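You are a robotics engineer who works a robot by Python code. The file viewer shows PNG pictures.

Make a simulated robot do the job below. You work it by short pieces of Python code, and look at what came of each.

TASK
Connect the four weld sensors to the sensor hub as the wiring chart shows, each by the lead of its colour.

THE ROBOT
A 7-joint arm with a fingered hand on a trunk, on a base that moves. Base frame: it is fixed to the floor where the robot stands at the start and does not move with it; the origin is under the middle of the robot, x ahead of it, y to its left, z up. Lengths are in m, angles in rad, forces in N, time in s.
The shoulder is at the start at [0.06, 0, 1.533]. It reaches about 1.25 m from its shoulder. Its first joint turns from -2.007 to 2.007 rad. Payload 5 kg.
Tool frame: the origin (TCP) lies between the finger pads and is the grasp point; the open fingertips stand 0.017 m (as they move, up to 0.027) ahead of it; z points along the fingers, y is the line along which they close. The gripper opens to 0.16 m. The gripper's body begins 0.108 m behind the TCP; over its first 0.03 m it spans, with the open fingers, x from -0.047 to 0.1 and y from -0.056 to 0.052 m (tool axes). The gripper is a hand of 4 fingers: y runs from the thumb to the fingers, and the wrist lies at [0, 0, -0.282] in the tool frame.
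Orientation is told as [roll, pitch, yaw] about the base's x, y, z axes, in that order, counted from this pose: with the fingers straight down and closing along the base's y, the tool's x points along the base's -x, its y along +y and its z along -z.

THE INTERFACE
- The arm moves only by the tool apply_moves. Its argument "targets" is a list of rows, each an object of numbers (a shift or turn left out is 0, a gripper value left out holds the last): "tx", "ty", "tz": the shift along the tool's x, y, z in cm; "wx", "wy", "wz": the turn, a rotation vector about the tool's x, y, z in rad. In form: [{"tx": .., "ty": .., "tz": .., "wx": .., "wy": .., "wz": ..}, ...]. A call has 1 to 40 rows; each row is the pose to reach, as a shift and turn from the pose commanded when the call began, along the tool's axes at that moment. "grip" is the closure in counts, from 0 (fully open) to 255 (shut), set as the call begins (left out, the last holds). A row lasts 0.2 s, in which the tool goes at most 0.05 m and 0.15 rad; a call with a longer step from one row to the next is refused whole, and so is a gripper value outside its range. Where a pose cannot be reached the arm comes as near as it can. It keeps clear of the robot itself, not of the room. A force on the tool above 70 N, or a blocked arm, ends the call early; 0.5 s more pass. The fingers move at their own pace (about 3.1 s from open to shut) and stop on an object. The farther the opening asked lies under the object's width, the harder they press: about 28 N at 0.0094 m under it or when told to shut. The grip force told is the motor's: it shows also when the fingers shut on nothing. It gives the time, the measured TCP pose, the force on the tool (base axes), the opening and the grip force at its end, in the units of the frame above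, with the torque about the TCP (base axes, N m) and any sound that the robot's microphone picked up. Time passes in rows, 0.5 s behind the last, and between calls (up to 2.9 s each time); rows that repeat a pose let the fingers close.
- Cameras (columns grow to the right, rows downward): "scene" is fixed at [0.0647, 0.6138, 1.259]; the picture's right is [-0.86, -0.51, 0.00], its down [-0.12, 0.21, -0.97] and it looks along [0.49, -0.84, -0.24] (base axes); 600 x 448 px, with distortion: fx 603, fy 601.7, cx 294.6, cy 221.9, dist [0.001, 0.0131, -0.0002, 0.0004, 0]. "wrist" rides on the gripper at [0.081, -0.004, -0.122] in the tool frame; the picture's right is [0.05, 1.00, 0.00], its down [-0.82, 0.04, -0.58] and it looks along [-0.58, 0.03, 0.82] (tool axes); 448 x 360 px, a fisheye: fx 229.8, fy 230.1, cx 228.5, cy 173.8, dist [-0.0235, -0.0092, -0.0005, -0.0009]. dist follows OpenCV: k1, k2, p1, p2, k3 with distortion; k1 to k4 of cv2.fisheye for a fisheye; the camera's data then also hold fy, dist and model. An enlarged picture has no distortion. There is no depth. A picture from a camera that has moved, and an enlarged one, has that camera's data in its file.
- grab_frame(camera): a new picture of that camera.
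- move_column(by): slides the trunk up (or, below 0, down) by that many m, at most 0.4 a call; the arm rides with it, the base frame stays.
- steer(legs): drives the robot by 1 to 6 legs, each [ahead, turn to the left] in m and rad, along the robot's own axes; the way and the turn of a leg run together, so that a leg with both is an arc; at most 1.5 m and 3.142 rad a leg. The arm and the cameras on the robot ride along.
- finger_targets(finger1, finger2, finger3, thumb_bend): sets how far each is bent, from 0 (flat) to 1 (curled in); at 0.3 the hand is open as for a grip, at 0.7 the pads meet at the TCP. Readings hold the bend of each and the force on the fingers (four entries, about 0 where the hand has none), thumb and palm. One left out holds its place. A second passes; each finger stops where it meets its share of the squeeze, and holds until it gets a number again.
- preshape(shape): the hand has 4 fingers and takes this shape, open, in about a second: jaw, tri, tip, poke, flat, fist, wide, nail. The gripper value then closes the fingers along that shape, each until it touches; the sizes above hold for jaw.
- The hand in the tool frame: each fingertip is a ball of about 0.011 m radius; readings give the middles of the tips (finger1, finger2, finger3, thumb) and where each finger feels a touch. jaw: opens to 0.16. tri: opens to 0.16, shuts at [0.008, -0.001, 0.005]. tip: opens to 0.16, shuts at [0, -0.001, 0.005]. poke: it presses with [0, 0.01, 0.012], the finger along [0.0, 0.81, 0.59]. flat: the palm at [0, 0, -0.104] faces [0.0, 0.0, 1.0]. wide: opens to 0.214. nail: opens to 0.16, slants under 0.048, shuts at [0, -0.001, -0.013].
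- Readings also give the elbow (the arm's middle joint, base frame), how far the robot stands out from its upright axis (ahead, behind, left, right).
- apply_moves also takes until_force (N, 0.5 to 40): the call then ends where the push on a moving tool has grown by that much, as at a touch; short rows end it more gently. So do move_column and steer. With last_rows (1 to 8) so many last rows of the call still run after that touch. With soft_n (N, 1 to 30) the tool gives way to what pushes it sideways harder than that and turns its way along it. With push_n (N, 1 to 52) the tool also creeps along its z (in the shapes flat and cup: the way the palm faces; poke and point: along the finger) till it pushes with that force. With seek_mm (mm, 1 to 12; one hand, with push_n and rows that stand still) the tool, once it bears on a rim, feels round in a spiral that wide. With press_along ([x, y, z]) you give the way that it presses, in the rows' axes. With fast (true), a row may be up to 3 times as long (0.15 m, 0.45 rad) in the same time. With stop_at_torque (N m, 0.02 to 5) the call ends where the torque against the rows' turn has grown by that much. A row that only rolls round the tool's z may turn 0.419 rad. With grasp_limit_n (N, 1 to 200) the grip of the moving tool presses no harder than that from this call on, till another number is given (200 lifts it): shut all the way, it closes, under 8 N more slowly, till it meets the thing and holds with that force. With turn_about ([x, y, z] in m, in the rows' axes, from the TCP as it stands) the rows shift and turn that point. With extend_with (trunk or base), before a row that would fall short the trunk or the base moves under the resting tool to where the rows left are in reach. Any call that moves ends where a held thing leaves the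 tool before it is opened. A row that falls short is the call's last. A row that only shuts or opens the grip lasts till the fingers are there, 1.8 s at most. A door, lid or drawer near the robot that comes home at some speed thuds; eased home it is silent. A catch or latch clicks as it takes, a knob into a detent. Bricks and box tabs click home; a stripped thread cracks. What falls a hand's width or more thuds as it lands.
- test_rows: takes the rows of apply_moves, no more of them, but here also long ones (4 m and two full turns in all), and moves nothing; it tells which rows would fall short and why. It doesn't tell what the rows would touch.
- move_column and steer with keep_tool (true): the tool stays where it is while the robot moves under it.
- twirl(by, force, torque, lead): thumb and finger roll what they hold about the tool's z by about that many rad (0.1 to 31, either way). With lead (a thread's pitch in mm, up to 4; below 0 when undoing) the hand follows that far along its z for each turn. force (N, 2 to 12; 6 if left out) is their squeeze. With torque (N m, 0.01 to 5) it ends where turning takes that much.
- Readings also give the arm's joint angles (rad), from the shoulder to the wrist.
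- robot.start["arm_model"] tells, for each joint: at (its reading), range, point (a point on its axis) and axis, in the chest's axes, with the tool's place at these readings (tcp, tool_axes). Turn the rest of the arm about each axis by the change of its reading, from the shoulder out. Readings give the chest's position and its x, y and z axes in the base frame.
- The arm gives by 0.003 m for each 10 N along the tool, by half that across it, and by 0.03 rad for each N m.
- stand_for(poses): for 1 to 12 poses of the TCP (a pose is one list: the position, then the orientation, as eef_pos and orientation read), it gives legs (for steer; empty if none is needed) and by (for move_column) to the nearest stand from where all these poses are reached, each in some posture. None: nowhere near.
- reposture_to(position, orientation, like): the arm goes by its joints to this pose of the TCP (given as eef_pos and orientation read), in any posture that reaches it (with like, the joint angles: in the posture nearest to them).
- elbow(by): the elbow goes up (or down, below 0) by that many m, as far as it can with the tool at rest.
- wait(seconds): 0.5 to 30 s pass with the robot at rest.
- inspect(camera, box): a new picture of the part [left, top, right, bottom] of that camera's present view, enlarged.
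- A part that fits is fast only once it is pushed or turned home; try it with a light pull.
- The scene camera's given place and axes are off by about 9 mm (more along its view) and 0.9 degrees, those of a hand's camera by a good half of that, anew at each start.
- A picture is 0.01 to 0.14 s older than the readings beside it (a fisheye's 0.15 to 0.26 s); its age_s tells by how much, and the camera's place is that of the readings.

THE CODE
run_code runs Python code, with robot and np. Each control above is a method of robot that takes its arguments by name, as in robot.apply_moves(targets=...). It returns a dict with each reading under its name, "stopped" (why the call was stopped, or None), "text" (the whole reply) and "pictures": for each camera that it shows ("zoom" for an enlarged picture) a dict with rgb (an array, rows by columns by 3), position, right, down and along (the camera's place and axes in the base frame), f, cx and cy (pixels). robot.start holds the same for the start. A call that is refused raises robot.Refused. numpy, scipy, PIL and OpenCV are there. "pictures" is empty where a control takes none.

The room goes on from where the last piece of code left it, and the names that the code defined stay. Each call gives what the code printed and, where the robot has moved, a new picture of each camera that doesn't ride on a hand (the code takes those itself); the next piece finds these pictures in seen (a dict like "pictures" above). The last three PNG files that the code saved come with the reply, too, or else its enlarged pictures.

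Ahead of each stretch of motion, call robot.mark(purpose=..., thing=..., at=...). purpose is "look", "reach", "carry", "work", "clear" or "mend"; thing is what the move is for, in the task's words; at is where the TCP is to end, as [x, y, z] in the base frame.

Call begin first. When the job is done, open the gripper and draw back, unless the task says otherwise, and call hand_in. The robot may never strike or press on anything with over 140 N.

Request:
begin()

```text
The code runs in /workdir/runs/start0.
time: 0.0
eef_pos: [-0.0662, -0.7018, 1.1545]
orientation: [0.002, 0.0, 0.0]
wrist_force: [0.1, -0.4, 0.8]
moment: [-0.01, 0.01, 0.0]
grip_width: 0.1599
finger_force: 0.1
shape: jaw
bend: [0.3, 0.3, 0.3, 0.3]
finger forces: [0.1, 0.0, 0.0, 0.1, 0.1, 0.0]
fingertips: [[0.0295, 0.0903, 0.0073], [0.0012, 0.0907, 0.0069], [-0.0302, 0.0897, 0.0067], [0.0001, -0.0921, 0.0041]]
joint angles: [1.347, 1.026, -0.583, 1.641, -2.353, -0.726, -0.752]
elbow: [0.1362, -0.4379, 1.764]
trunk travel left (down, up): [-0.888, 0.102]
robot x, y, heading: [0.0004, 0.0015, 0.0]
stands out: [0.31, 0.31, 0.35, 0.809]
chest position: [-0.0006, -0.0008, 1.5332]
chest axes: [[1.0, 0.0, 0.0], [0.0, 1.0, 0.0003], [0.0, -0.0003, 1.0]]
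at 0 s; pictures: scene
```

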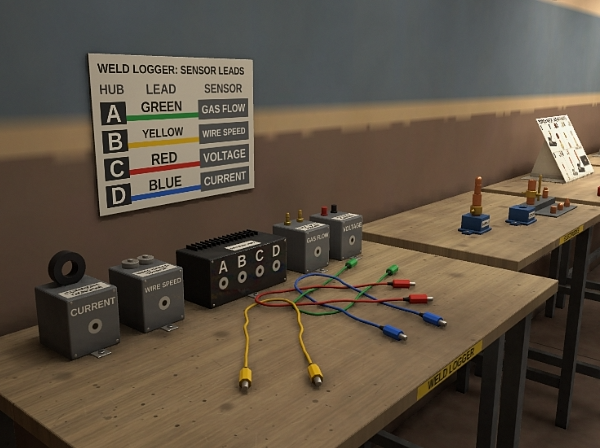

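```python
from PIL import Image
import cv2, json
s=robot.start
for k,v in s.items():
    if k not in('pictures','text'): print(k,v)
for c,p in s['pictures'].items():
    print(c,{k:v for k,v in p.items() if k!='rgb'})
def save(p,name,scale=1):
    im=Image.fromarray(p['rgb'])
    if scale!=1: im=im.resize((int(im.width*scale),int(im.height*scale)),Image.LANCZOS)
    im.save(name)
r=robot.inspect(camera='scene',box=[20,190,240,370]); Z1=r['pictures']['zoom']; save(Z1,'z1.png')
print({k:v for k,v in Z1.items() if k!='rgb'},Z1['rgb'].shape)
r=robot.inspect(camera='scene',box=[220,190,460,400]); Z2=r['pictures']['zoom']; save(Z2,'z2.png')
r=robot.grab_frame(camera='wrist'); W0=r['pictures']['wrist']; save(W0,'w0.png',2)
print({k:v for k,v in W0.items() if k!='rgb'})
```

```text
stopped None
time 0.0
eef_pos [-0.0662, -0.7018, 1.1545]
orientation [0.002, 0.0, 0.0]
wrist_force [0.1, -0.4, 0.8]
moment [-0.01, 0.01, 0.0]
grip_width 0.1599
finger_force 0.1
shape jaw
bend [0.3, 0.3, 0.3, 0.3]
finger forces [0.1, 0.0, 0.0, 0.1, 0.1, 0.0]
fingertips [[0.0295, 0.0903, 0.0073], [0.0012, 0.0907, 0.0069], [-0.0302, 0.0897, 0.0067], [0.0001, -0.0921, 0.0041]]
joint angles [1.347, 1.026, -0.583, 1.641, -2.353, -0.726, -0.752]
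elbow [0.1362, -0.4379, 1.764]
trunk travel left (down, up) [-0.888, 0.102]
robot x, y, heading [0.0004, 0.0015, 0.0]
stands out [0.31, 0.31, 0.35, 0.809]
chest position [-0.0006, -0.0008, 1.5332]
chest axes [[1.0, 0.0, 0.0], [0.0, 1.0, 0.0003], [0.0, -0.0003, 1.0]]
arm_model {'at': [1.34792, 1.02538, -0.58346, 1.63991, -2.35323, -0.72623, -0.75206], 'range': [[-1.95477, 1.95477], [-0.31416, 2.70526], [-2.56563, 2.56563], [0.03491, 2.56563], [-2.86234, 2.86234], [-2.00713, 2.00713], [-3.00197, 3.00197]], 'point': [[0.06, 0.0004, -0.0999], [0.06, 0.0004, 0.0001], [0.0883, -0.1245, 0.0778], [0.1353, -0.4393, 0.2283], [0.0752, -0.5484, 0.1383], [-0.0669, -0.7005, -0.0959], [-0.0669, -0.7005, -0.1659]], 'axis': [[0.0, -0.0003, -1.0], [0.9753, 0.221, -0.0001], [0.1889, -0.8337, 0.5189], [0.8771, -0.0944, -0.471], [-0.4536, -0.4853, -0.7475], [-0.7304, 0.683, -0.0002], [-0.0001, -0.0004, -1.0]], 'slides': [False, False, False, False, False, False, False], 'tcp': [-0.0669, -0.7006, -0.3776], 'tool_axes': [[-1.0, -0.0002, 0.0001], [-0.0002, 1.0, -0.0004], [-0.0001, -0.0004, -1.0]]}
scene {'position': array([0.0647, 0.6138, 1.259 ]), 'right': array([-0.862, -0.507,  0.   ]), 'down': array([-0.1225,  0.2083, -0.9704]), 'along': array([ 0.492 , -0.8364, -0.2416]), 'f': 603.0, 'cx': 294.6, 'cy': 221.9, 'fy': 601.7, 'dist': array([ 0.001 ,  0.0131, -0.0002,  0.0004,  0.    ]), 'model': 'radial', 'age_s': 0.033}
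wrist {'position': array([-0.1485, -0.7056,  1.2779]), 'right': array([-5.310e-02,  9.986e-01,  1.000e-04]), 'down': array([0.816 , 0.0433, 0.5764]), 'along': array([ 0.5757,  0.0308, -0.8171]), 'f': 229.8, 'cx': 228.5, 'cy': 173.8, 'fy': 230.1, 'dist': array([-0.0235, -0.0092, -0.0005, -0.0009]), 'model': 'fisheye', 'age_s': 0.191}
{'position': array([0.0647, 0.6138, 1.259 ]), 'right': array([-0.862, -0.507,  0.   ]), 'down': array([-0.1225,  0.2083, -0.9704]), 'along': array([ 0.492 , -0.8364, -0.2416]), 'f': 1493.5, 'cx': 707.5, 'cy': 79.0, 'age_s': 0.033} (447, 600, 3)
{'position': array([-0.1485, -0.7056,  1.2779]), 'right': array([-5.310e-02,  9.986e-01,  1.000e-04]), 'down': array([0.816 , 0.0433, 0.5764]), 'along': array([ 0.5757,  0.0308, -0.8171]), 'f': 229.8, 'cx': 228.5, 'cy': 173.8, 'fy': 230.1, 'dist': array([-0.0235, -0.0092, -0.0005, -0.0009]), 'model': 'fisheye', 'age_s': 0.191}
at 0 s; pictures: z1.png, z2.png, w0.png
```

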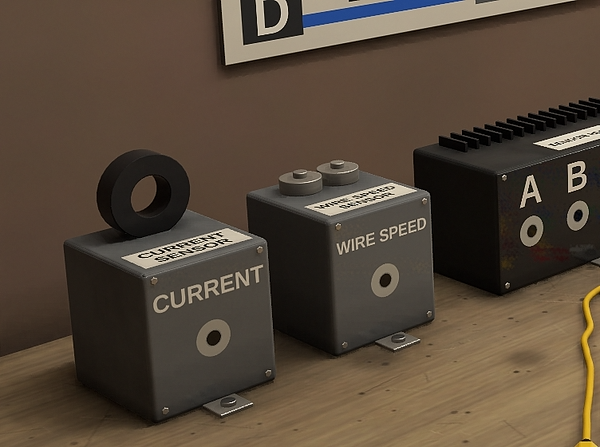

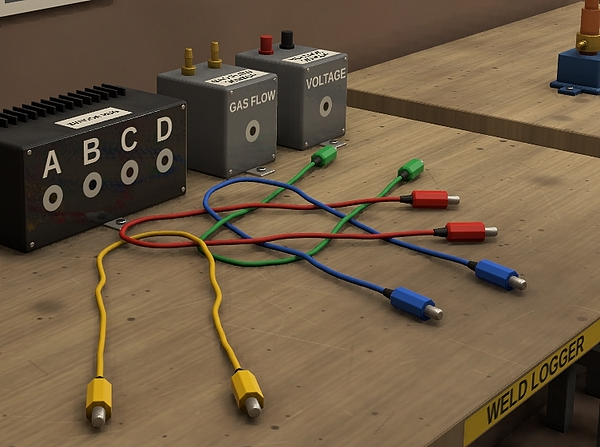

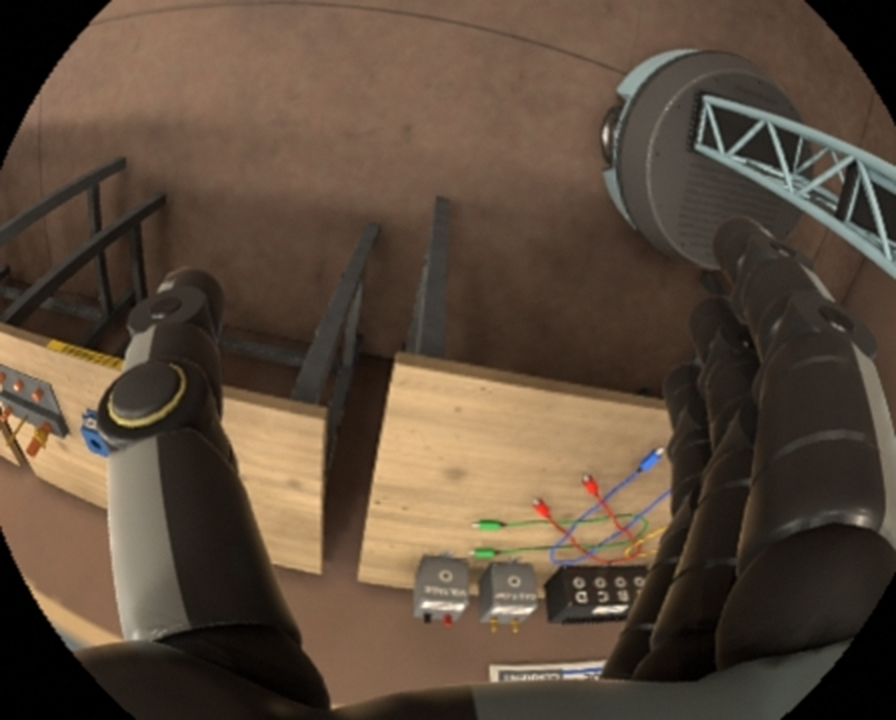

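```python
def zoom(cam,box,name=None,scale=1):
    r=robot.inspect(camera=cam,box=box); p=r['pictures']['zoom']
    if name: save(p,name,scale)
    return p
Za=zoom('scene',[80,45,280,220],'za.png',1.3)
Zb=zoom('wrist',[195,215,335,325],'zb.png',2)
Zc=zoom('scene',[290,240,400,322],'zc.png',1.6)
for z in (Za,Zb,Zc): print({k:v for k,v in z.items() if k!='rgb'},z['rgb'].shape)
```

```text
{'position': array([0.0647, 0.6138, 1.259 ]), 'right': array([-0.862, -0.507,  0.   ]), 'down': array([-0.1225,  0.2083, -0.9704]), 'along': array([ 0.492 , -0.8364, -0.2416]), 'f': 1536.5, 'cx': 591.9, 'cy': 451.5, 'age_s': 0.033} (447, 600, 3)
{'position': array([-0.1485, -0.7056,  1.2779]), 'right': array([-5.310e-02,  9.986e-01,  1.000e-04]), 'down': array([0.816 , 0.0433, 0.5764]), 'along': array([ 0.5757,  0.0308, -0.8171]), 'f': 564.1, 'cx': 98.8, 'cy': -75.1, 'age_s': 0.191} (448, 448, 3)
{'position': array([0.0647, 0.6138, 1.259 ]), 'right': array([-0.862, -0.507,  0.   ]), 'down': array([-0.1225,  0.2083, -0.9704]), 'along': array([ 0.492 , -0.8364, -0.2416]), 'f': 3278.9, 'cx': 26.0, 'cy': -99.0, 'age_s': 0.033} (447, 600, 3)
at 0 s; pictures: za.png, zb.png, zc.png
```

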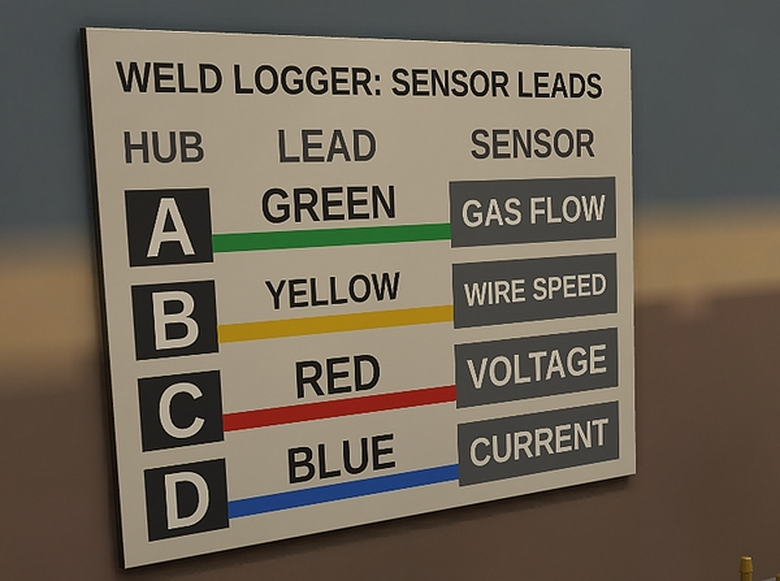

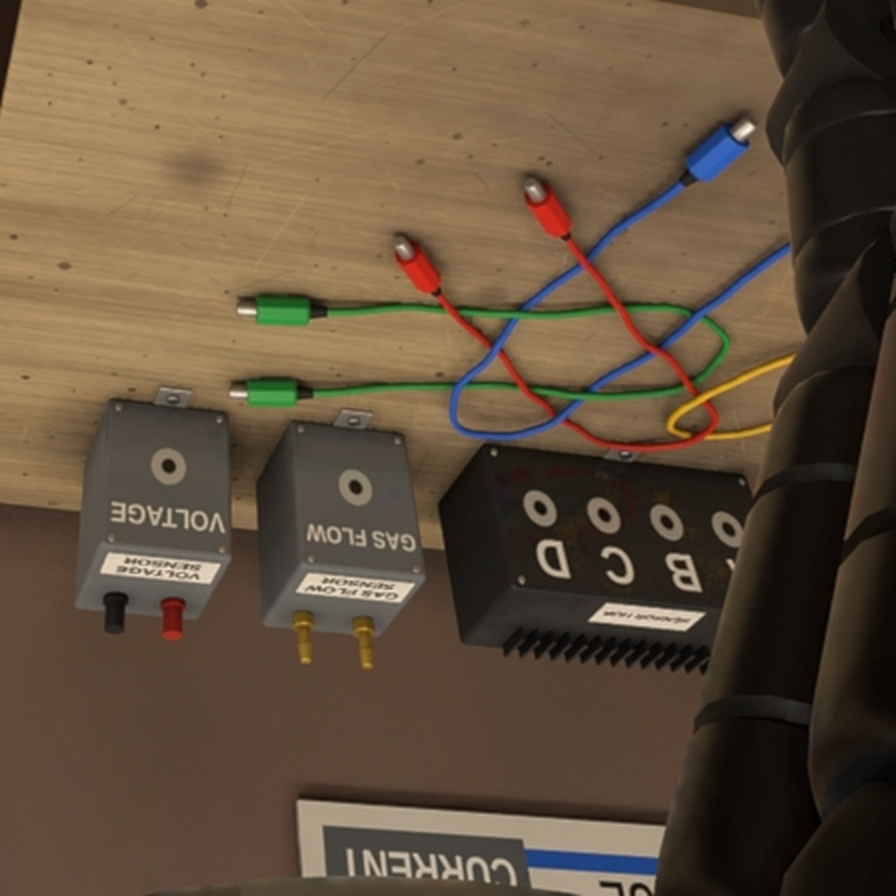

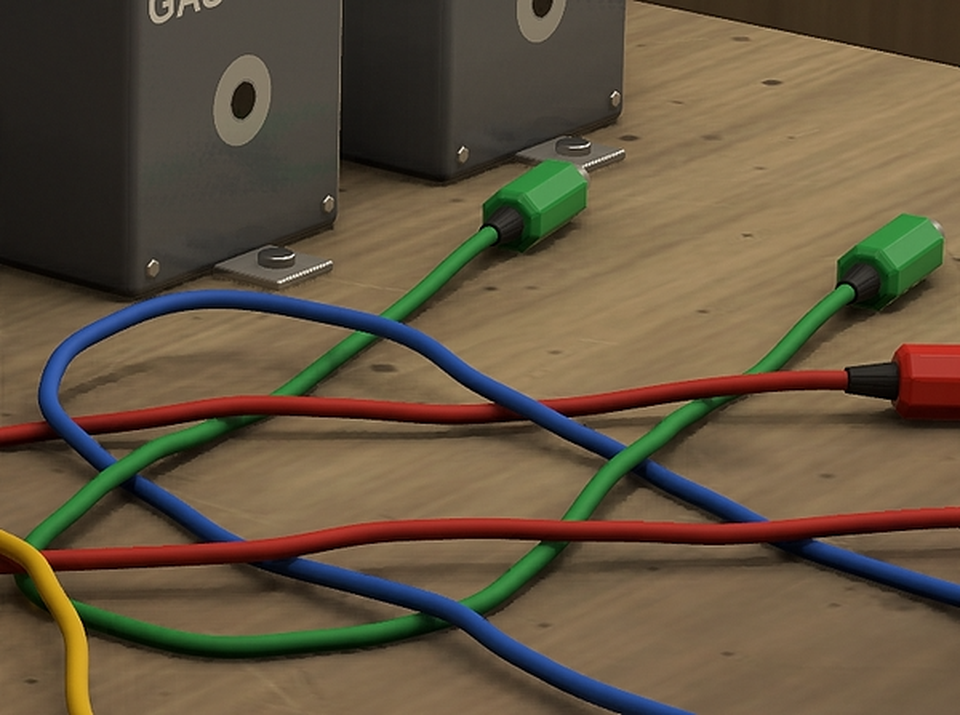

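```python
Zd=zoom('scene',[195,235,305,317],'zd.png',1.6)
Ze=zoom('scene',[365,265,465,345],'ze.png',1.6)
Zf=zoom('scene',[225,325,335,407],'zf.png',1.6)
for z in (Zd,Ze,Zf): print({k:v for k,v in z.items() if k in('f','cx','cy')},z['rgb'].shape)
```

```text
{'f': 3278.9, 'cx': 542.4, 'cy': -71.4} (447, 600, 3)
{'f': 3362.2, 'cx': -371.0, 'cy': -241.0} (447, 600, 3)
{'f': 3275.6, 'cx': 379.4, 'cy': -561.2} (447, 600, 3)
at 0 s; pictures: zd.png, ze.png, zf.png
```

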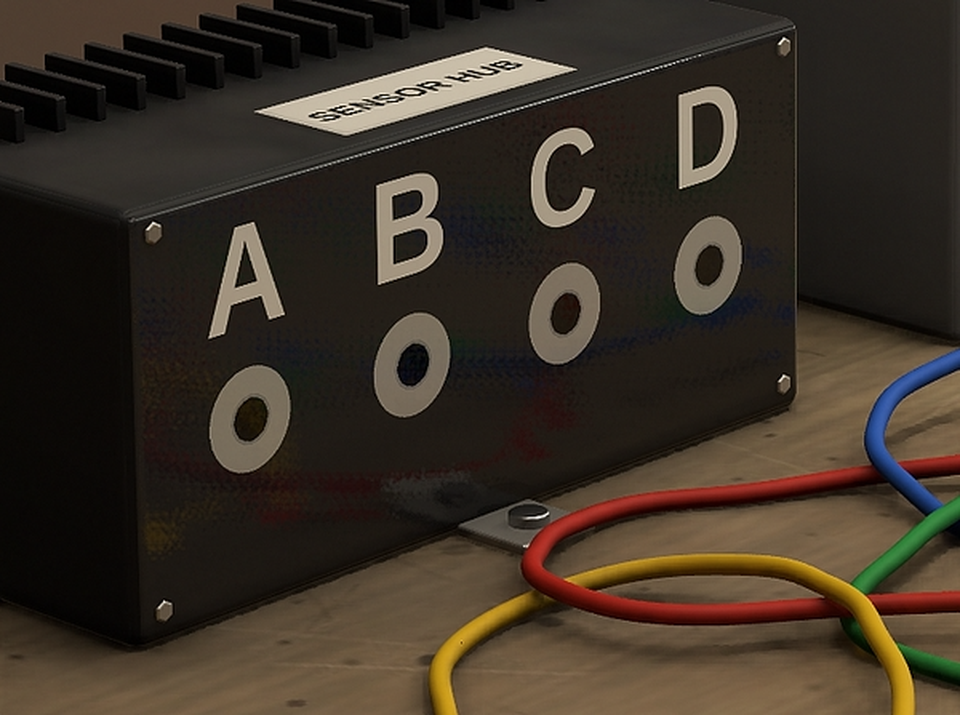

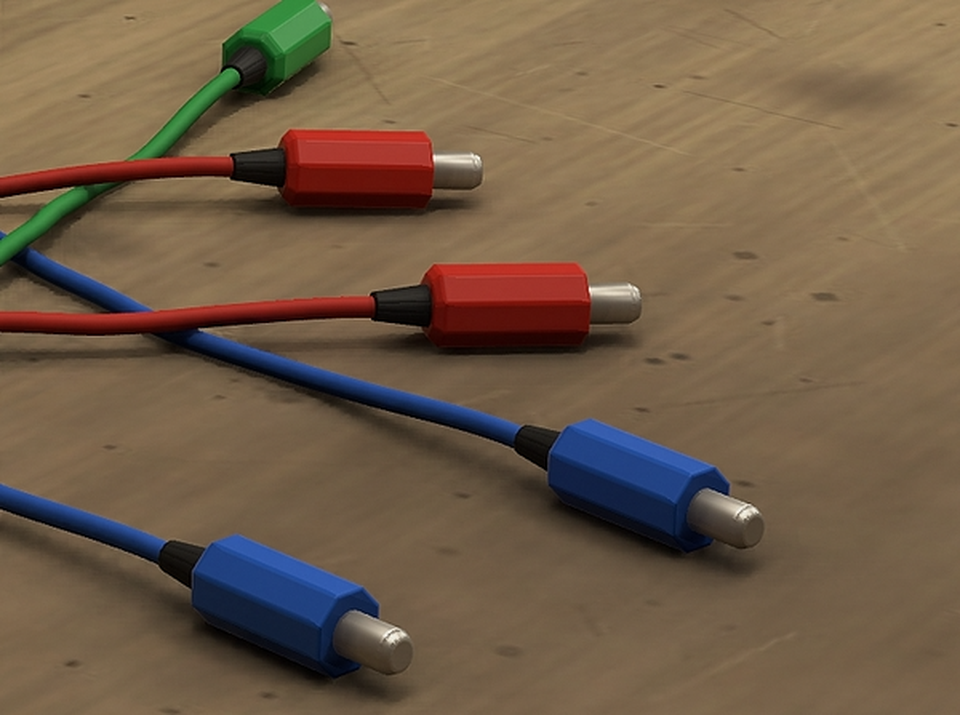

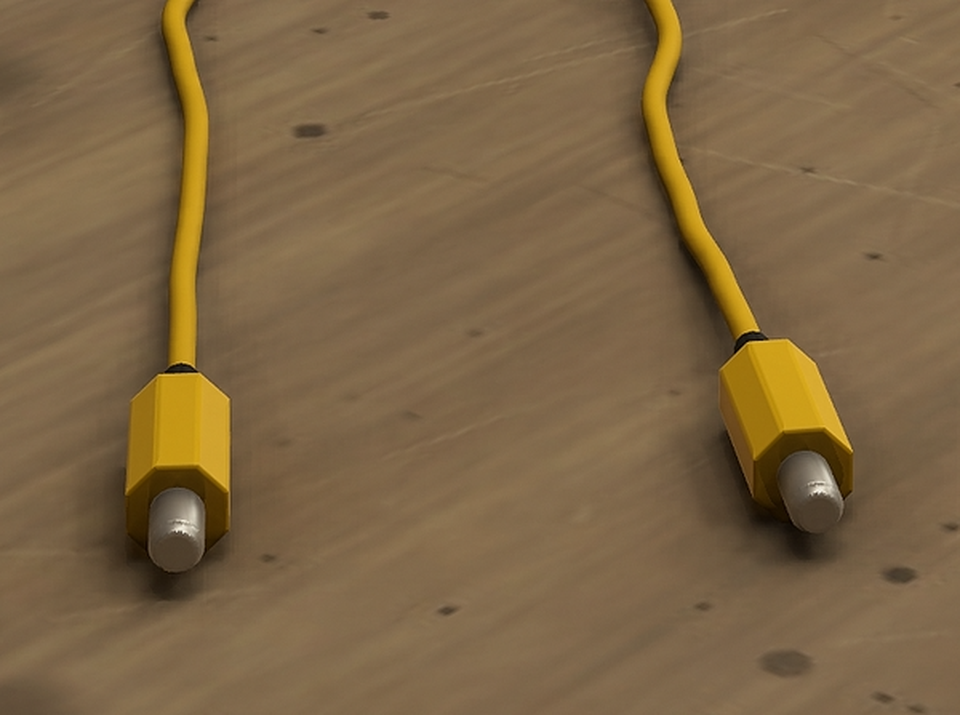

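```python
def ray(p,u,v,scale=1):
    # u,v in saved picture pixels
    u=(u+0.5)/scale-0.5; v=(v+0.5)/scale-0.5
    fy=p.get('fy',p['f'])
    x=(u-p['cx'])/p['f']; y=(v-p['cy'])/fy
    if p.get('model')=='fisheye':
        K=np.array([[p['f'],0,p['cx']],[0,fy,p['cy']],[0,0,1.]])
        td=np.hypot(x,y); t=td
        k=p['dist']
        for i in range(20):
            t=td/(1+k[0]*t**2+k[1]*t**4+k[2]*t**6+k[3]*t**8)
        s=np.sin(t)/td if td>1e-9 else 1
        d=p['right']*x*s+p['down']*y*s+p['along']*np.cos(t)
    else:
        if p.get('model')=='radial':
            K=np.array([[p['f'],0,p['cx']],[0,fy,p['cy']],[0,0,1.]])
            x,y=cv2.undistortPoints(np.array([[[u,v]]],float),K,np.array(p['dist']))[0,0]
        d=p['right']*x+p['down']*y+p['along']
    return np.array(p['position'],float),d/np.linalg.norm(d)
def tri(*rays):
    A=np.zeros((3,3));b=np.zeros(3)
    for o,d in rays:
        M=np.eye(3)-np.outer(d,d);A+=M;b+=M@o
    X=np.linalg.solve(A,b)
    return X,[float(np.linalg.norm(np.cross(X-o,d))) for o,d in rays]
def onz(r,z):
    o,d=r; return o+d*(z-o[2])/d[2]
np.set_printoptions(precision=4,suppress=True,linewidth=160)
pairs={
'A':(ray(Zd,250,418,1.6),ray(Zb,729,528,2)),
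'B':(ray(Zd,412,364,1.6),ray(Zb,666,522,2)),
'C':(ray(Zd,565,313,1.6),ray(Zb,603,515,2)),
'D':(ray(Zd,708,265,1.6),ray(Zb,540,508,2)),
'gas':(ray(Zc,243,100,1.6),ray(Zb,355,487,2)),
'volt':(ray(Z2,325,106),ray(Zb,169,466,2)),
'gas screw':(ray(Zc,276,256,1.6),ray(Zb,353,421,2)),
'volt screw':(ray(Zc,573,144,1.6),ray(Zb,174,399,2)),
'hub screw':(ray(Zd,529,512,1.6),ray(Zb,625,455,2)),
'r1tip':(ray(Ze,482,171,1.6),ray(Zb,401,242,2)),
'r2tip':(ray(Ze,640,302,1.6),ray(Zb,532,185,2)),
'b1tip':(ray(Ze,752,529,1.6),ray(Zb,751,124,2)),
'r1back':(ray(Ze,233,167,1.6),ray(Zb,439,294,2)),
'r2back':(ray(Ze,374,306,1.6),ray(Zb,568,239,2)),
'b1back':(ray(Ze,519,437,1.6),ray(Zb,683,183,2)),
'g1back':(ray(Zc,491,234,1.6),ray(Zb,312,393,2)),
'g2back':(ray(Zc,848,291,1.6),ray(Zb,327,312,2)),
'stain':(ray(Ze,845,92,1.6),ray(Zb,191,168,2)),
}
for k,v in pairs.items():
    X,e=tri(*v); print(k,X,np.round(e,4))
```

```text
A [ 0.7361 -0.2565  0.8721] [0.0051 0.0051]
B [ 0.7286 -0.3068  0.8716] [0.0059 0.0059]
C [ 0.7204 -0.3567  0.8711] [0.0063 0.0063]
D [ 0.712  -0.406   0.8707] [0.0067 0.0067]
gas [ 0.6892 -0.5464  0.869 ] [0.0076 0.0076]
volt [ 0.668  -0.682   0.8673] [0.0083 0.0083]
gas screw [ 0.6779 -0.5446  0.8276] [0.0068 0.0068]
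volt screw [ 0.6554 -0.6797  0.8263] [0.0074 0.0074]
hub screw [ 0.7128 -0.3295  0.8311] [0.0055 0.0055]
r1tip [ 0.4559 -0.5437  0.8318] [0.0058 0.0058]
r2tip [ 0.3952 -0.4738  0.8336] [0.005 0.005]
b1tip [ 0.3354 -0.36    0.8349] [0.0035 0.0035]
r1back [ 0.5053 -0.5112  0.8344] [0.0063 0.0063]
r2back [ 0.4438 -0.4403  0.8348] [0.0054 0.0054]
b1back [ 0.3902 -0.383   0.8343] [0.0034 0.0034]
g1back [ 0.6334 -0.5807  0.8313] [0.0072 0.0072]
g2back [ 0.5335 -0.5817  0.8316] [0.0064 0.0064]
stain [ 0.408  -0.6796  0.8188] [0.0054 0.0054]
at 0 s; pictures: none, as the robot has not moved
```

```python
def proj(p,X):
    X=np.atleast_2d(X)-p['position']
    x=X@p['right'];y=X@p['down'];z=X@p['along']
    fy=p.get('fy',p['f'])
    if p.get('model')=='fisheye':
        r=np.hypot(x,y);t=np.arctan2(r,z);k=p['dist']
        td=t*(1+k[0]*t**2+k[1]*t**4+k[2]*t**6+k[3]*t**8)
        s=td/np.maximum(r,1e-12)
        return np.stack([p['cx']+p['f']*x*s,p['cy']+fy*y*s],-1)
    x=x/z;y=y/z
    if p.get('model')=='radial':
        k1,k2,p1,p2,k3=p['dist'];r2=x*x+y*y;c=1+k1*r2+k2*r2**2+k3*r2**3
        x,y=x*c+2*p1*x*y+p2*(r2+2*x*x),y*c+p1*(r2+2*y*y)+2*p2*x*y
    return np.stack([p['cx']+p['f']*x,p['cy']+fy*y],-1)
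def topview(pics,z,name,xr=(0.25,0.9),yr=(-0.78,0.25),res=0.001):
    xs=np.arange(xr[1],xr[0],-res); ys=np.arange(yr[1],yr[0],-res)
    XX,YY=np.meshgrid(xs,ys,indexing='ij')
    P=np.stack([XX.ravel(),YY.ravel(),np.full(XX.size,z)],-1)
    out=np.zeros(XX.shape+(3,),np.uint8)
    for p in pics:
        uv=proj(p,P).reshape(XX.shape+(2,)).astype(np.float32)
        im=cv2.remap(p['rgb'],uv[...,0],uv[...,1],cv2.INTER_LINEAR)
        h,w=p['rgb'].shape[:2]
        m=(uv[...,0]>0)&(uv[...,0]<w-1)&(uv[...,1]>0)&(uv[...,1]<h-1)
        out[m]=im[m]
    out=np.ascontiguousarray(np.clip(out*1.4,0,255).astype(np.uint8))
    for x in np.arange(np.ceil(xr[0]*10)/10,xr[1],0.1):
        r=int((xr[1]-x)/res); cv2.line(out,(0,r),(out.shape[1],r),(200,200,200),1); cv2.putText(out,'%.1f'%x,(2,r-2),0,0.45,(255,255,255),1)
    for y in np.arange(np.ceil(yr[0]*10)/10,yr[1],0.1):
        c=int((yr[1]-y)/res); cv2.line(out,(c,0),(c,out.shape[0]),(200,200,200),1); cv2.putText(out,'%.1f'%y,(c+2,12),0,0.45,(255,255,255),1)
    Image.fromarray(out).save(name)
S0=robot.start['pictures']['scene']
topview([S0,Z1,Z2,Zc,Zd,Ze,Zf],0.832,'top.png')
help(robot.test_rows); help(robot.apply_moves)
print([m for m in dir(robot) if not m.startswith('_')])
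```

```text
Help on function call in module __main__:

call(**given)

Help on function call in module __main__:

call(**given)

['Refused', 'start']
at 0 s; pictures: top.png
```

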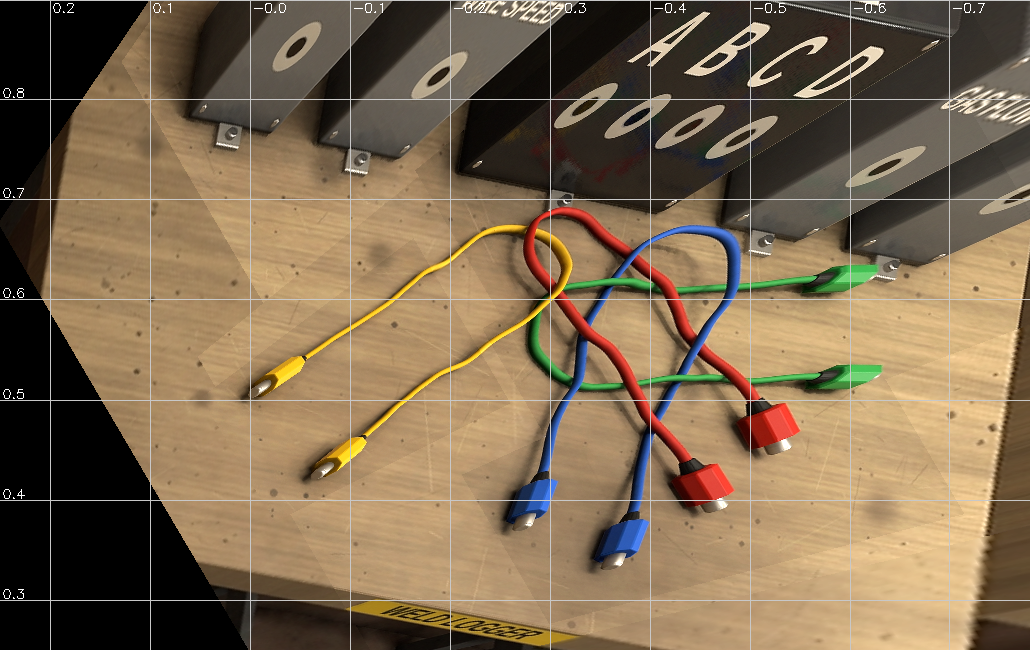

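```python
robot.mark(purpose='reach',thing='plug of the yellow lead',at=[0.445,-0.09,0.84])
r=robot.preshape(shape='tip'); print(r['text'])
W1=robot.grab_frame(camera='wrist')['pictures']['wrist']; save(W1,'w1.png',2)
```

```text
time: 0.9
eef_pos: [-0.0662, -0.7018, 1.1545]
orientation: [0.002, 0.0, 0.0]
wrist_force: [0.2, -0.1, -0.7]
moment: [0.02, 0.0, 0.02]
grip_width: 0.1599
finger_force: 0.1
shape: tip
bend: [0.03, 0.3, 0.03, 0.25]
finger forces: [0.0, 0.1, 0.0, 0.0, 0.1, 0.0]
fingertips: [[0.0301, 0.1232, -0.0137], [0.0012, 0.0907, 0.0069], [-0.0299, 0.123, -0.0141], [0.0003, -0.0931, 0.0037]]
joint angles: [1.347, 1.026, -0.583, 1.641, -2.353, -0.726, -0.752]
elbow: [0.1362, -0.4379, 1.764]
trunk travel left (down, up): [-0.888, 0.102]
robot x, y, heading: [0.0004, 0.0015, 0.0]
stands out: [0.31, 0.31, 0.35, 0.81]
chest position: [-0.0006, -0.0008, 1.5332]
chest axes: [[1.0, 0.0, 0.0], [0.0, 1.0, 0.0003], [0.0, -0.0003, 1.0]]
at 1 s; pictures: scene, w1.png
```

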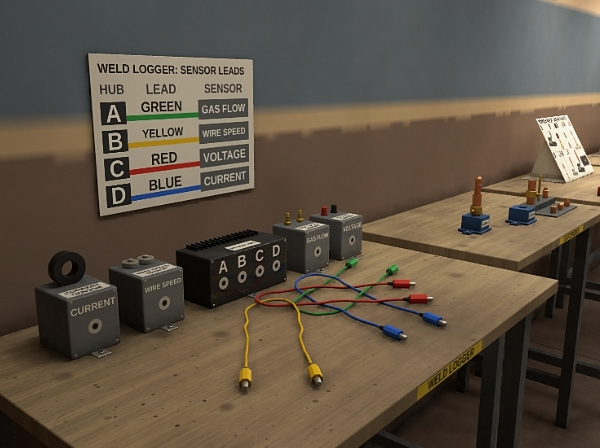

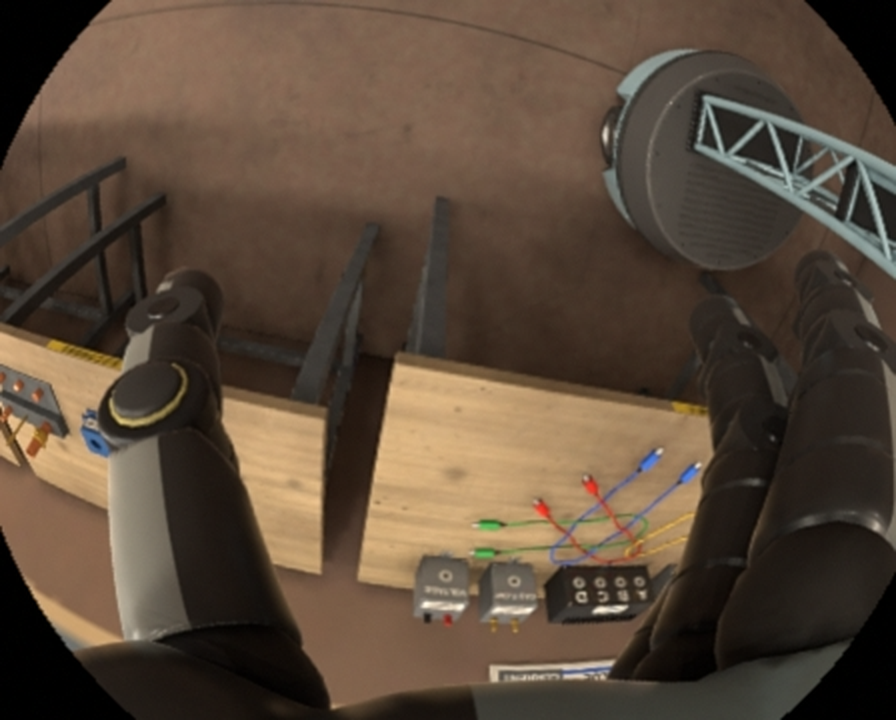

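```python
import shutil, os, importlib.util
print(os.cpu_count())
print([ (c,shutil.which(c)) for c in ('gcc','cc','clang')],[(m,bool(importlib.util.find_spec(m))) for m in ('numba','matplotlib')])
Zg=zoom('scene',[45,270,155,362],'zg.png',1.6)
Zh=zoom('scene',[130,255,230,340],'zh.png',1.6)
Zi=zoom('scene',[275,200,375,280],'zi.png',1.6)
```

```text
2
[('gcc', None), ('cc', None), ('clang', None)] [('numba', False), ('matplotlib', False)]
at 1 s; pictures: zg.png, zh.png, zi.png
```

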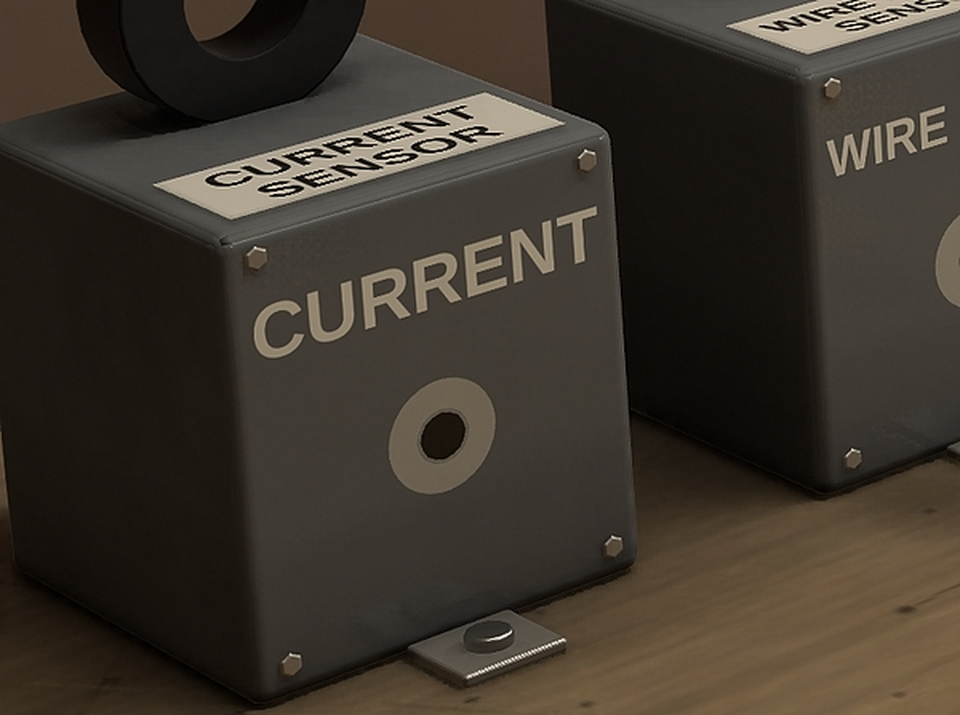

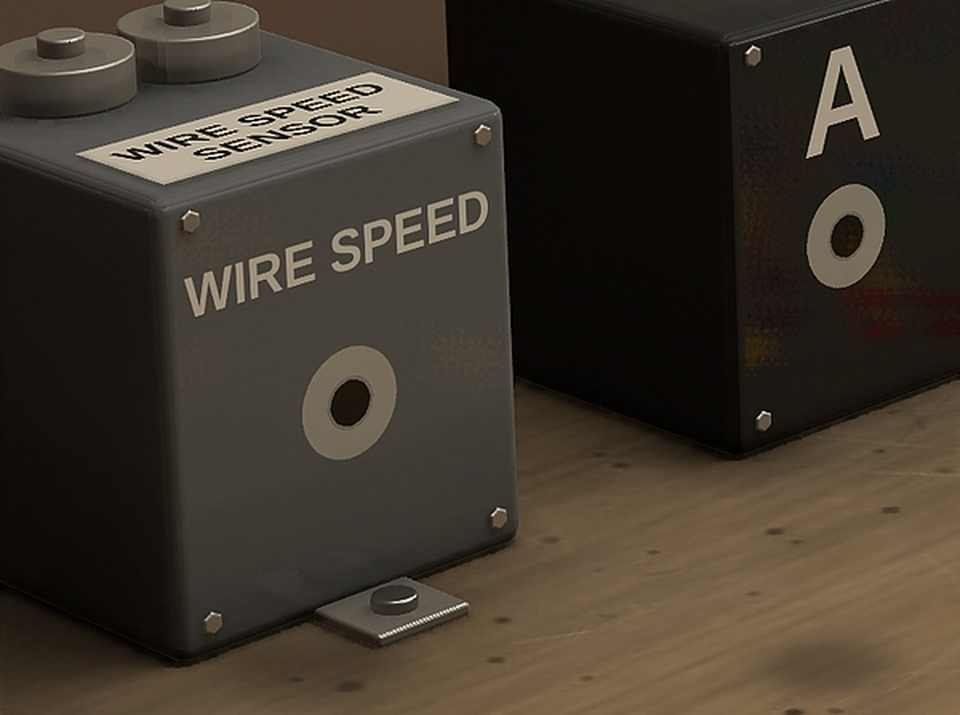

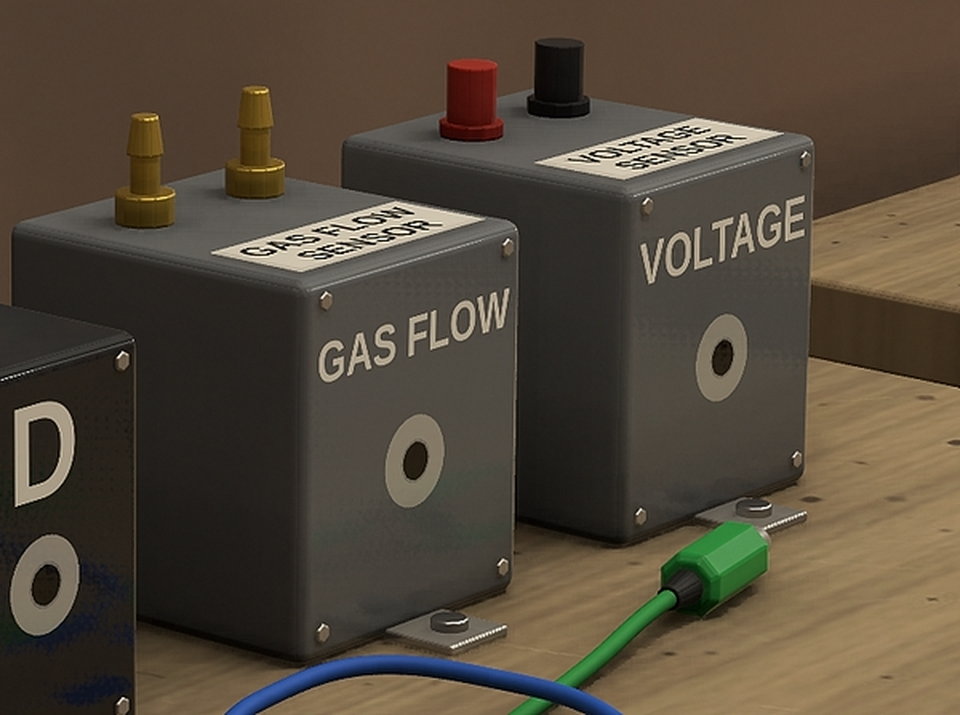

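```python
from scipy.spatial.transform import Rotation as Rot
from scipy.optimize import least_squares
AM=robot.start['arm_model']
q0=np.array(AM['at']);QR=np.array(AM['range']);AP=np.array(AM['point']);AX=np.array(AM['axis']);AX/=np.linalg.norm(AX,axis=1)[:,None]
R0=np.diag([-1.,1,-1])
def ori2R(o): return Rot.from_euler('xyz',o).as_matrix()@R0
def R2ori(R): return Rot.from_matrix(R@R0.T).as_euler('xyz')
def fk(q,chest=np.array([0,0,1.533])):
    R=np.eye(3);t=np.zeros(3);pts=[]
    for i in range(7):
        pts.append(R@AP[i]+t+chest)
        Ri=Rot.from_rotvec(AX[i]*(q[i]-q0[i])).as_matrix()
        t=t+R@(AP[i]-Ri@AP[i]);R=R@Ri
    return R@np.array(AM['tcp'])+t+chest,R@np.array(AM['tool_axes']).T,np.array(pts)
def ik(p,R,qi,chest=np.array([0,0,1.533]),w=0.003):
    def f(q):
        pp,RR,_=fk(q,chest)
        return np.r_[pp-p,0.3*Rot.from_matrix(RR@R.T).as_rotvec(),w*(q-qi)]
    s=least_squares(f,np.clip(qi,QR[:,0]+1e-3,QR[:,1]-1e-3),bounds=(QR[:,0],QR[:,1]))
    return s.x,np.linalg.norm(s.fun[:6])
def handR(dirdeg,tilt=30,roll=0,rev=False,pitch=0):
    # plug points along heading dirdeg; hand leans back by tilt; roll lifts the finger side
    a=np.radians(dirdeg);f=np.array([np.cos(a),np.sin(a),0]);up=np.array([0,0,1.]);l=np.cross(up,f)
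    t=np.radians(tilt)
    z=np.sin(t)*f-np.cos(t)*up
    y=-l if rev else l
    x=np.cross(y,z)
    R=np.stack([x,y,z],1)
    R=Rot.from_rotvec(f*np.radians(roll)*(-1 if rev else 1)).as_matrix()@R
    return Rot.from_rotvec(-l*np.radians(pitch)).as_matrix()@R
def interp(p0,Ra,p1,Rb,n):
    rv=Rot.from_matrix(Rb@Ra.T).as_rotvec()
    return [(p0+(p1-p0)*s,Rot.from_rotvec(rv*s).as_matrix()@Ra) for s in np.linspace(0,1,n+1)[1:]]
J=dict(CUR=(0.78,0.025),WIRE=(0.76,-0.11),A=(0.736,-0.25),B=(0.728,-0.30),C=(0.72,-0.35),D=(0.712,-0.40),GAS=(0.69,-0.54),VOLT=(0.668,-0.675))
seq=[('y2',(0.445,-0.09),135,'B',False,-9),('y1',(0.525,-0.03),127,'WIRE',False,-9),('r2',(0.415,-0.45),-146,'C',False,-9),('g1',(0.625,-0.59),-88,'GAS',True,-9),('r1',(0.475,-0.52),-146,'VOLT',False,-9),('b2',(0.40,-0.28),160,'D',False,-9),('g2',(0.525,-0.6),-88,'A',True,-9),('b1',(0.36,-0.37),160,'CUR',False,-9)]
def sim(seq,chest,revadd=180,tilt=30):
    q=q0.copy(); p=np.array([-0.066,-0.70,1.15]); st=(0,0,0) # yaw, signed tilt, roll
    def RR(s):
        return Rot.from_euler('z',s[0],degrees=True).as_matrix()@Rot.from_euler('x',s[2],degrees=True).as_matrix()@Rot.from_euler('y',-s[1],degrees=True).as_matrix()@R0
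    for n,g,d,j,rev,d2 in seq:
        for nm,p1,s1 in ((n,np.r_[g,0.84],(d+revadd*rev,-tilt if rev else tilt,0)),(j,np.r_[np.array(J[j])-[0.025,0],0.87],(d2+revadd*rev,-tilt if rev else tilt,20))):
            em=0
            for s in np.linspace(0,1,13)[1:]:
                q,e=ik(p+(p1-p)*s+[0,0,0.08*np.sin(np.pi*s)],RR(np.array(st)+(np.array(s1)-st)*s),q,chest); em=max(em,e)
            p=p1;st=s1
            print(nm,np.round(q,2),'err %.3f'%em,'elbow',np.round(fk(q,chest)[2][3],2))
sim(seq,np.array([0,0,1.533]))
```

```text
y2 [ 0.39  1.46  0.02  1.73 -2.74 -0.47 -1.57] err 0.000 elbow [ 0.52 -0.19  1.55]
B [ 0.82  1.47  0.23  1.55 -1.26 -0.36 -0.86] err 0.000 elbow [ 0.41 -0.36  1.54]
y1 [ 0.27  1.47  0.01  1.62 -2.55 -0.56 -1.49] err 0.000 elbow [ 0.54 -0.13  1.54]
WIRE [ 0.45  1.44  0.15  1.7  -0.64 -0.52 -1.14] err 0.000 elbow [ 0.51 -0.21  1.55]
r2 [ 0.71  1.48  0.05  1.54  1.99 -0.62 -1.75] err 0.000 elbow [ 0.44 -0.33  1.54]
C [ 1.21  1.64  0.67  1.48 -0.81  0.06 -1.76] err 0.000 elbow [ 0.26 -0.45  1.46]
g1 [ 0.88  1.6   0.33  1.18 -1.78  0.62 -2.48] err 0.000 elbow [ 0.39 -0.38  1.48]
GAS [ 0.99  1.52  0.33  1.44 -2.86  0.42 -2.87] err 0.000 elbow [ 0.35 -0.41  1.52]
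r1 [ 1.28  1.85  0.95  1.27 -1.93  1.39  1.2 ] err 0.017 elbow [ 0.23 -0.44  1.37]
VOLT [ 1.1   1.84  0.28  0.43 -2.69 -0.9   0.35] err 0.000 elbow [ 0.28 -0.41  1.36]
b2 [ 0.41  1.49 -0.23  1.6  -2.86 -0.59 -1.99] err 0.000 elbow [ 0.52 -0.21  1.53]
D [ 0.74  1.48 -0.03  1.4  -1.5  -0.59 -0.48] err 0.000 elbow [ 0.43 -0.34  1.53]
g2 [ 0.47  1.58 -0.43  1.4  -2.65  0.09 -0.94] err 0.000 elbow [ 0.5  -0.24  1.49]
A [ 0.06  1.45 -0.22  1.71 -2.86  0.54 -1.82] err 0.000 elbow [ 0.56 -0.04  1.55]
b1 [ 0.52  1.52 -0.3   1.54 -2.86 -0.63 -2.11] err 0.000 elbow [ 0.49 -0.26  1.52]
CUR [ 0.14  1.43  0.08  1.71 -0.4  -0.59 -1.06] err 0.000 elbow [ 0.56 -0.06  1.56]
at 1 s; pictures: none, as the robot has not moved
```

```python
ST=dict(robot.start); ST.update(r)
def cur():
    return np.array(ST['eef_pos']),ori2R(ST['orientation'])
def torows(poses,base=None):
    p0,Rc=cur() if base is None else base
    rows=[]
    for p,R in poses:
        t=Rc.T@(np.array(p)-p0)*100; w=Rot.from_matrix(Rc.T@R).as_rotvec()
        rows.append(dict(tx=float(t[0]),ty=float(t[1]),tz=float(t[2]),wx=float(w[0]),wy=float(w[1]),wz=float(w[2])))
    return rows
def RS(s):
    # yaw, signed tilt, roll in degrees
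    return Rot.from_euler('z',s[0],degrees=True).as_matrix()@Rot.from_euler('x',s[2],degrees=True).as_matrix()@Rot.from_euler('y',-s[1],degrees=True).as_matrix()@R0
print(np.abs(RS((20,30,15))-handR(20,30,15)).max(),np.abs(RS((200,-30,15))-handR(20,30,15,True)).max())
def seqposes(seq,revadd=180,tilt=30,n=4):
    p=np.array(ST['eef_pos']); st=(0,0,0);out=[]
    for nme,g,d,j,rev,d2 in seq:
        for nm,p1,s1 in ((nme,np.r_[g,0.84],(d+revadd*rev,-tilt if rev else tilt,0)),(j,np.r_[np.array(J[j])-[0.025,0],0.87],(d2+revadd*rev,-tilt if rev else tilt,20))):
            for s in np.linspace(0,1,n+1)[1:]:
                out.append((p+(p1-p)*s+[0,0,0.08*np.sin(np.pi*s)],RS(np.array(st)+(np.array(s1)-st)*s)))
            p=p1;st=s1
    return out
t=robot.test_rows(targets=torows(seqposes(seq[:2]))); print(t)
```

```text
1.1102230246251565e-16 1.1102230246251565e-16
{'stopped': None, 'text': 'every row is in reach\nfingertips at the last pose, as now bent (base frame): [[0.72, 0.011, 0.909], [0.751, -0.024, 0.895], [0.769, -0.007, 0.937], [0.723, -0.195, 0.835]]', 'every row is in reach': '', 'fingertips at the last pose, as now bent (base frame)': [[0.72, 0.011, 0.909], [0.751, -0.024, 0.895], [0.769, -0.007, 0.937], [0.723, -0.195, 0.835]], 'pictures': {}}
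at 1 s; pictures: scene
```

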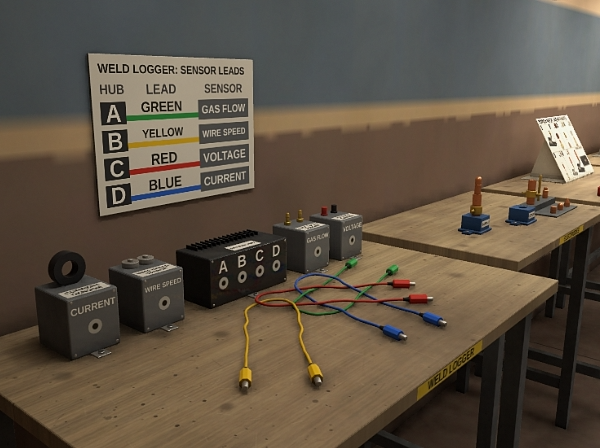

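```python
from scipy.interpolate import PchipInterpolator
def R2S(R,yawhint=0):
    a=Rot.from_matrix(R@R0.T).as_euler('ZXY',degrees=True)
    y=a[0]+360*np.round((yawhint-a[0])/360)
    return np.array([y,-a[2],a[1]])
YAW=[0.]
def curS(): 
    p,R=cur(); s=R2S(R,YAW[0]); return p,s
def path(wps,vmax=0.04,wmax=0.125,ease=True,start=None):
    p,s=curS() if start is None else start
    W=np.array([np.r_[p,s]]+[np.r_[a,b] for a,b in wps],float)
    def cost(a,b): return max(np.linalg.norm(a[:3]-b[:3])/vmax,Rot.from_matrix(RS(a[3:])@RS(b[3:]).T).magnitude()/wmax,1e-4)
    t=np.r_[0,np.cumsum([max(cost(W[i],W[i+1]),abs(W[i+1,3]-W[i,3])*np.pi/180/wmax) for i in range(len(W)-1)])]
    F=PchipInterpolator(t,W)
    tt=np.linspace(0,t[-1],400);D=F(tt)
    c=np.r_[0,np.cumsum([cost(D[i],D[i+1]) for i in range(len(D)-1)])]
    n=max(1,int(np.ceil(c[-1]+(1.0 if ease else 0))))
    w=np.ones(n)
    if ease and n>=3: w[0]=w[-1]=0.5
    cs=np.cumsum(w)/w.sum()*c[-1]
    out=F(np.interp(cs,c,tt))
    return [(o[:3],RS(o[3:])) for o in out]
LOG=[]
def upd(r,show=True):
    ST.update({k:v for k,v in r.items() if k!='pictures'})
    p,s=curS(); YAW[0]=s[0]
    LOG.append({k:v for k,v in r.items() if k!='pictures'})
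    if show:
        print('t',r.get('time'),'pos',p,'S',np.round(s,1),'F',r['wrist_force'],'M',r['moment'],'w',r['grip_width'],'gf',r['finger_force'],'q',r['joint angles'],'stop',r['stopped'])
        known=('time','eef_pos','orientation','wrist_force','moment','grip_width','finger_force','shape','bend','finger forces','fingertips','joint angles','elbow','trunk travel','robot x','stands out','chest ')
        for l in r['text'].split('\n'):
            if not l.startswith(known): print('   >',l)
    return r
def go(wps,grip=None,vmax=0.04,wmax=0.125,test=True,hold=0,**kw):
    ps=path(wps,vmax,wmax); ps+= [ps[-1]]*hold
    rows=torows(ps)
    if test:
        t=robot.test_rows(targets=rows)
        if 'every row is in reach' not in t['text']:
            print('NOT MOVED:',t['text']); return None
    if grip is not None: kw['grip']=int(round(grip))
    r=robot.apply_moves(targets=rows,**kw)
    YAW[0]=wps[-1][1][0]
    return upd(r)
PICS={}
def wpic(name,scale=2):
    p=robot.grab_frame(camera='wrist')['pictures']['wrist']; p['tcp']=cur(); p['tips']=np.array(ST['fingertips']); PICS[name]=p; save(p,name+'.png',scale); return p
def wz(name,box,scale=2,cam='wrist'):
    p=zoom(cam,box,name+'.png',scale); p['tcp']=cur(); p['tips']=np.array(ST['fingertips']); p['cam']=cam; PICS[name]=p; return p
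W1['tcp']=cur(); Zb['tcp']=cur()
wz('z0b',[235,215,365,325])
robot.mark(purpose='reach',thing='plug of the yellow lead',at=[0.445,-0.09,0.84])
go([((0.22,-0.56,1.13),(8,4,0)),((0.40,-0.33,1.07),(22,10,0))])
wpic('w2')
```

```text
t 4.8 pos [ 0.3983 -0.3308  1.0713] S [22.1  9.9  0. ] F [-0.2, 0.3, 0.9] M [-0.02, 0.0, 0.03] w 0.1599 gf 0.0 q [1.239, 0.96, 0.396, 2.255, -1.977, 0.166, -0.986] stop None
   > joints allow a turn about the tool's z of: [4.363, -2.967]
at 5 s; pictures: scene, z0b.png, w2.png
```

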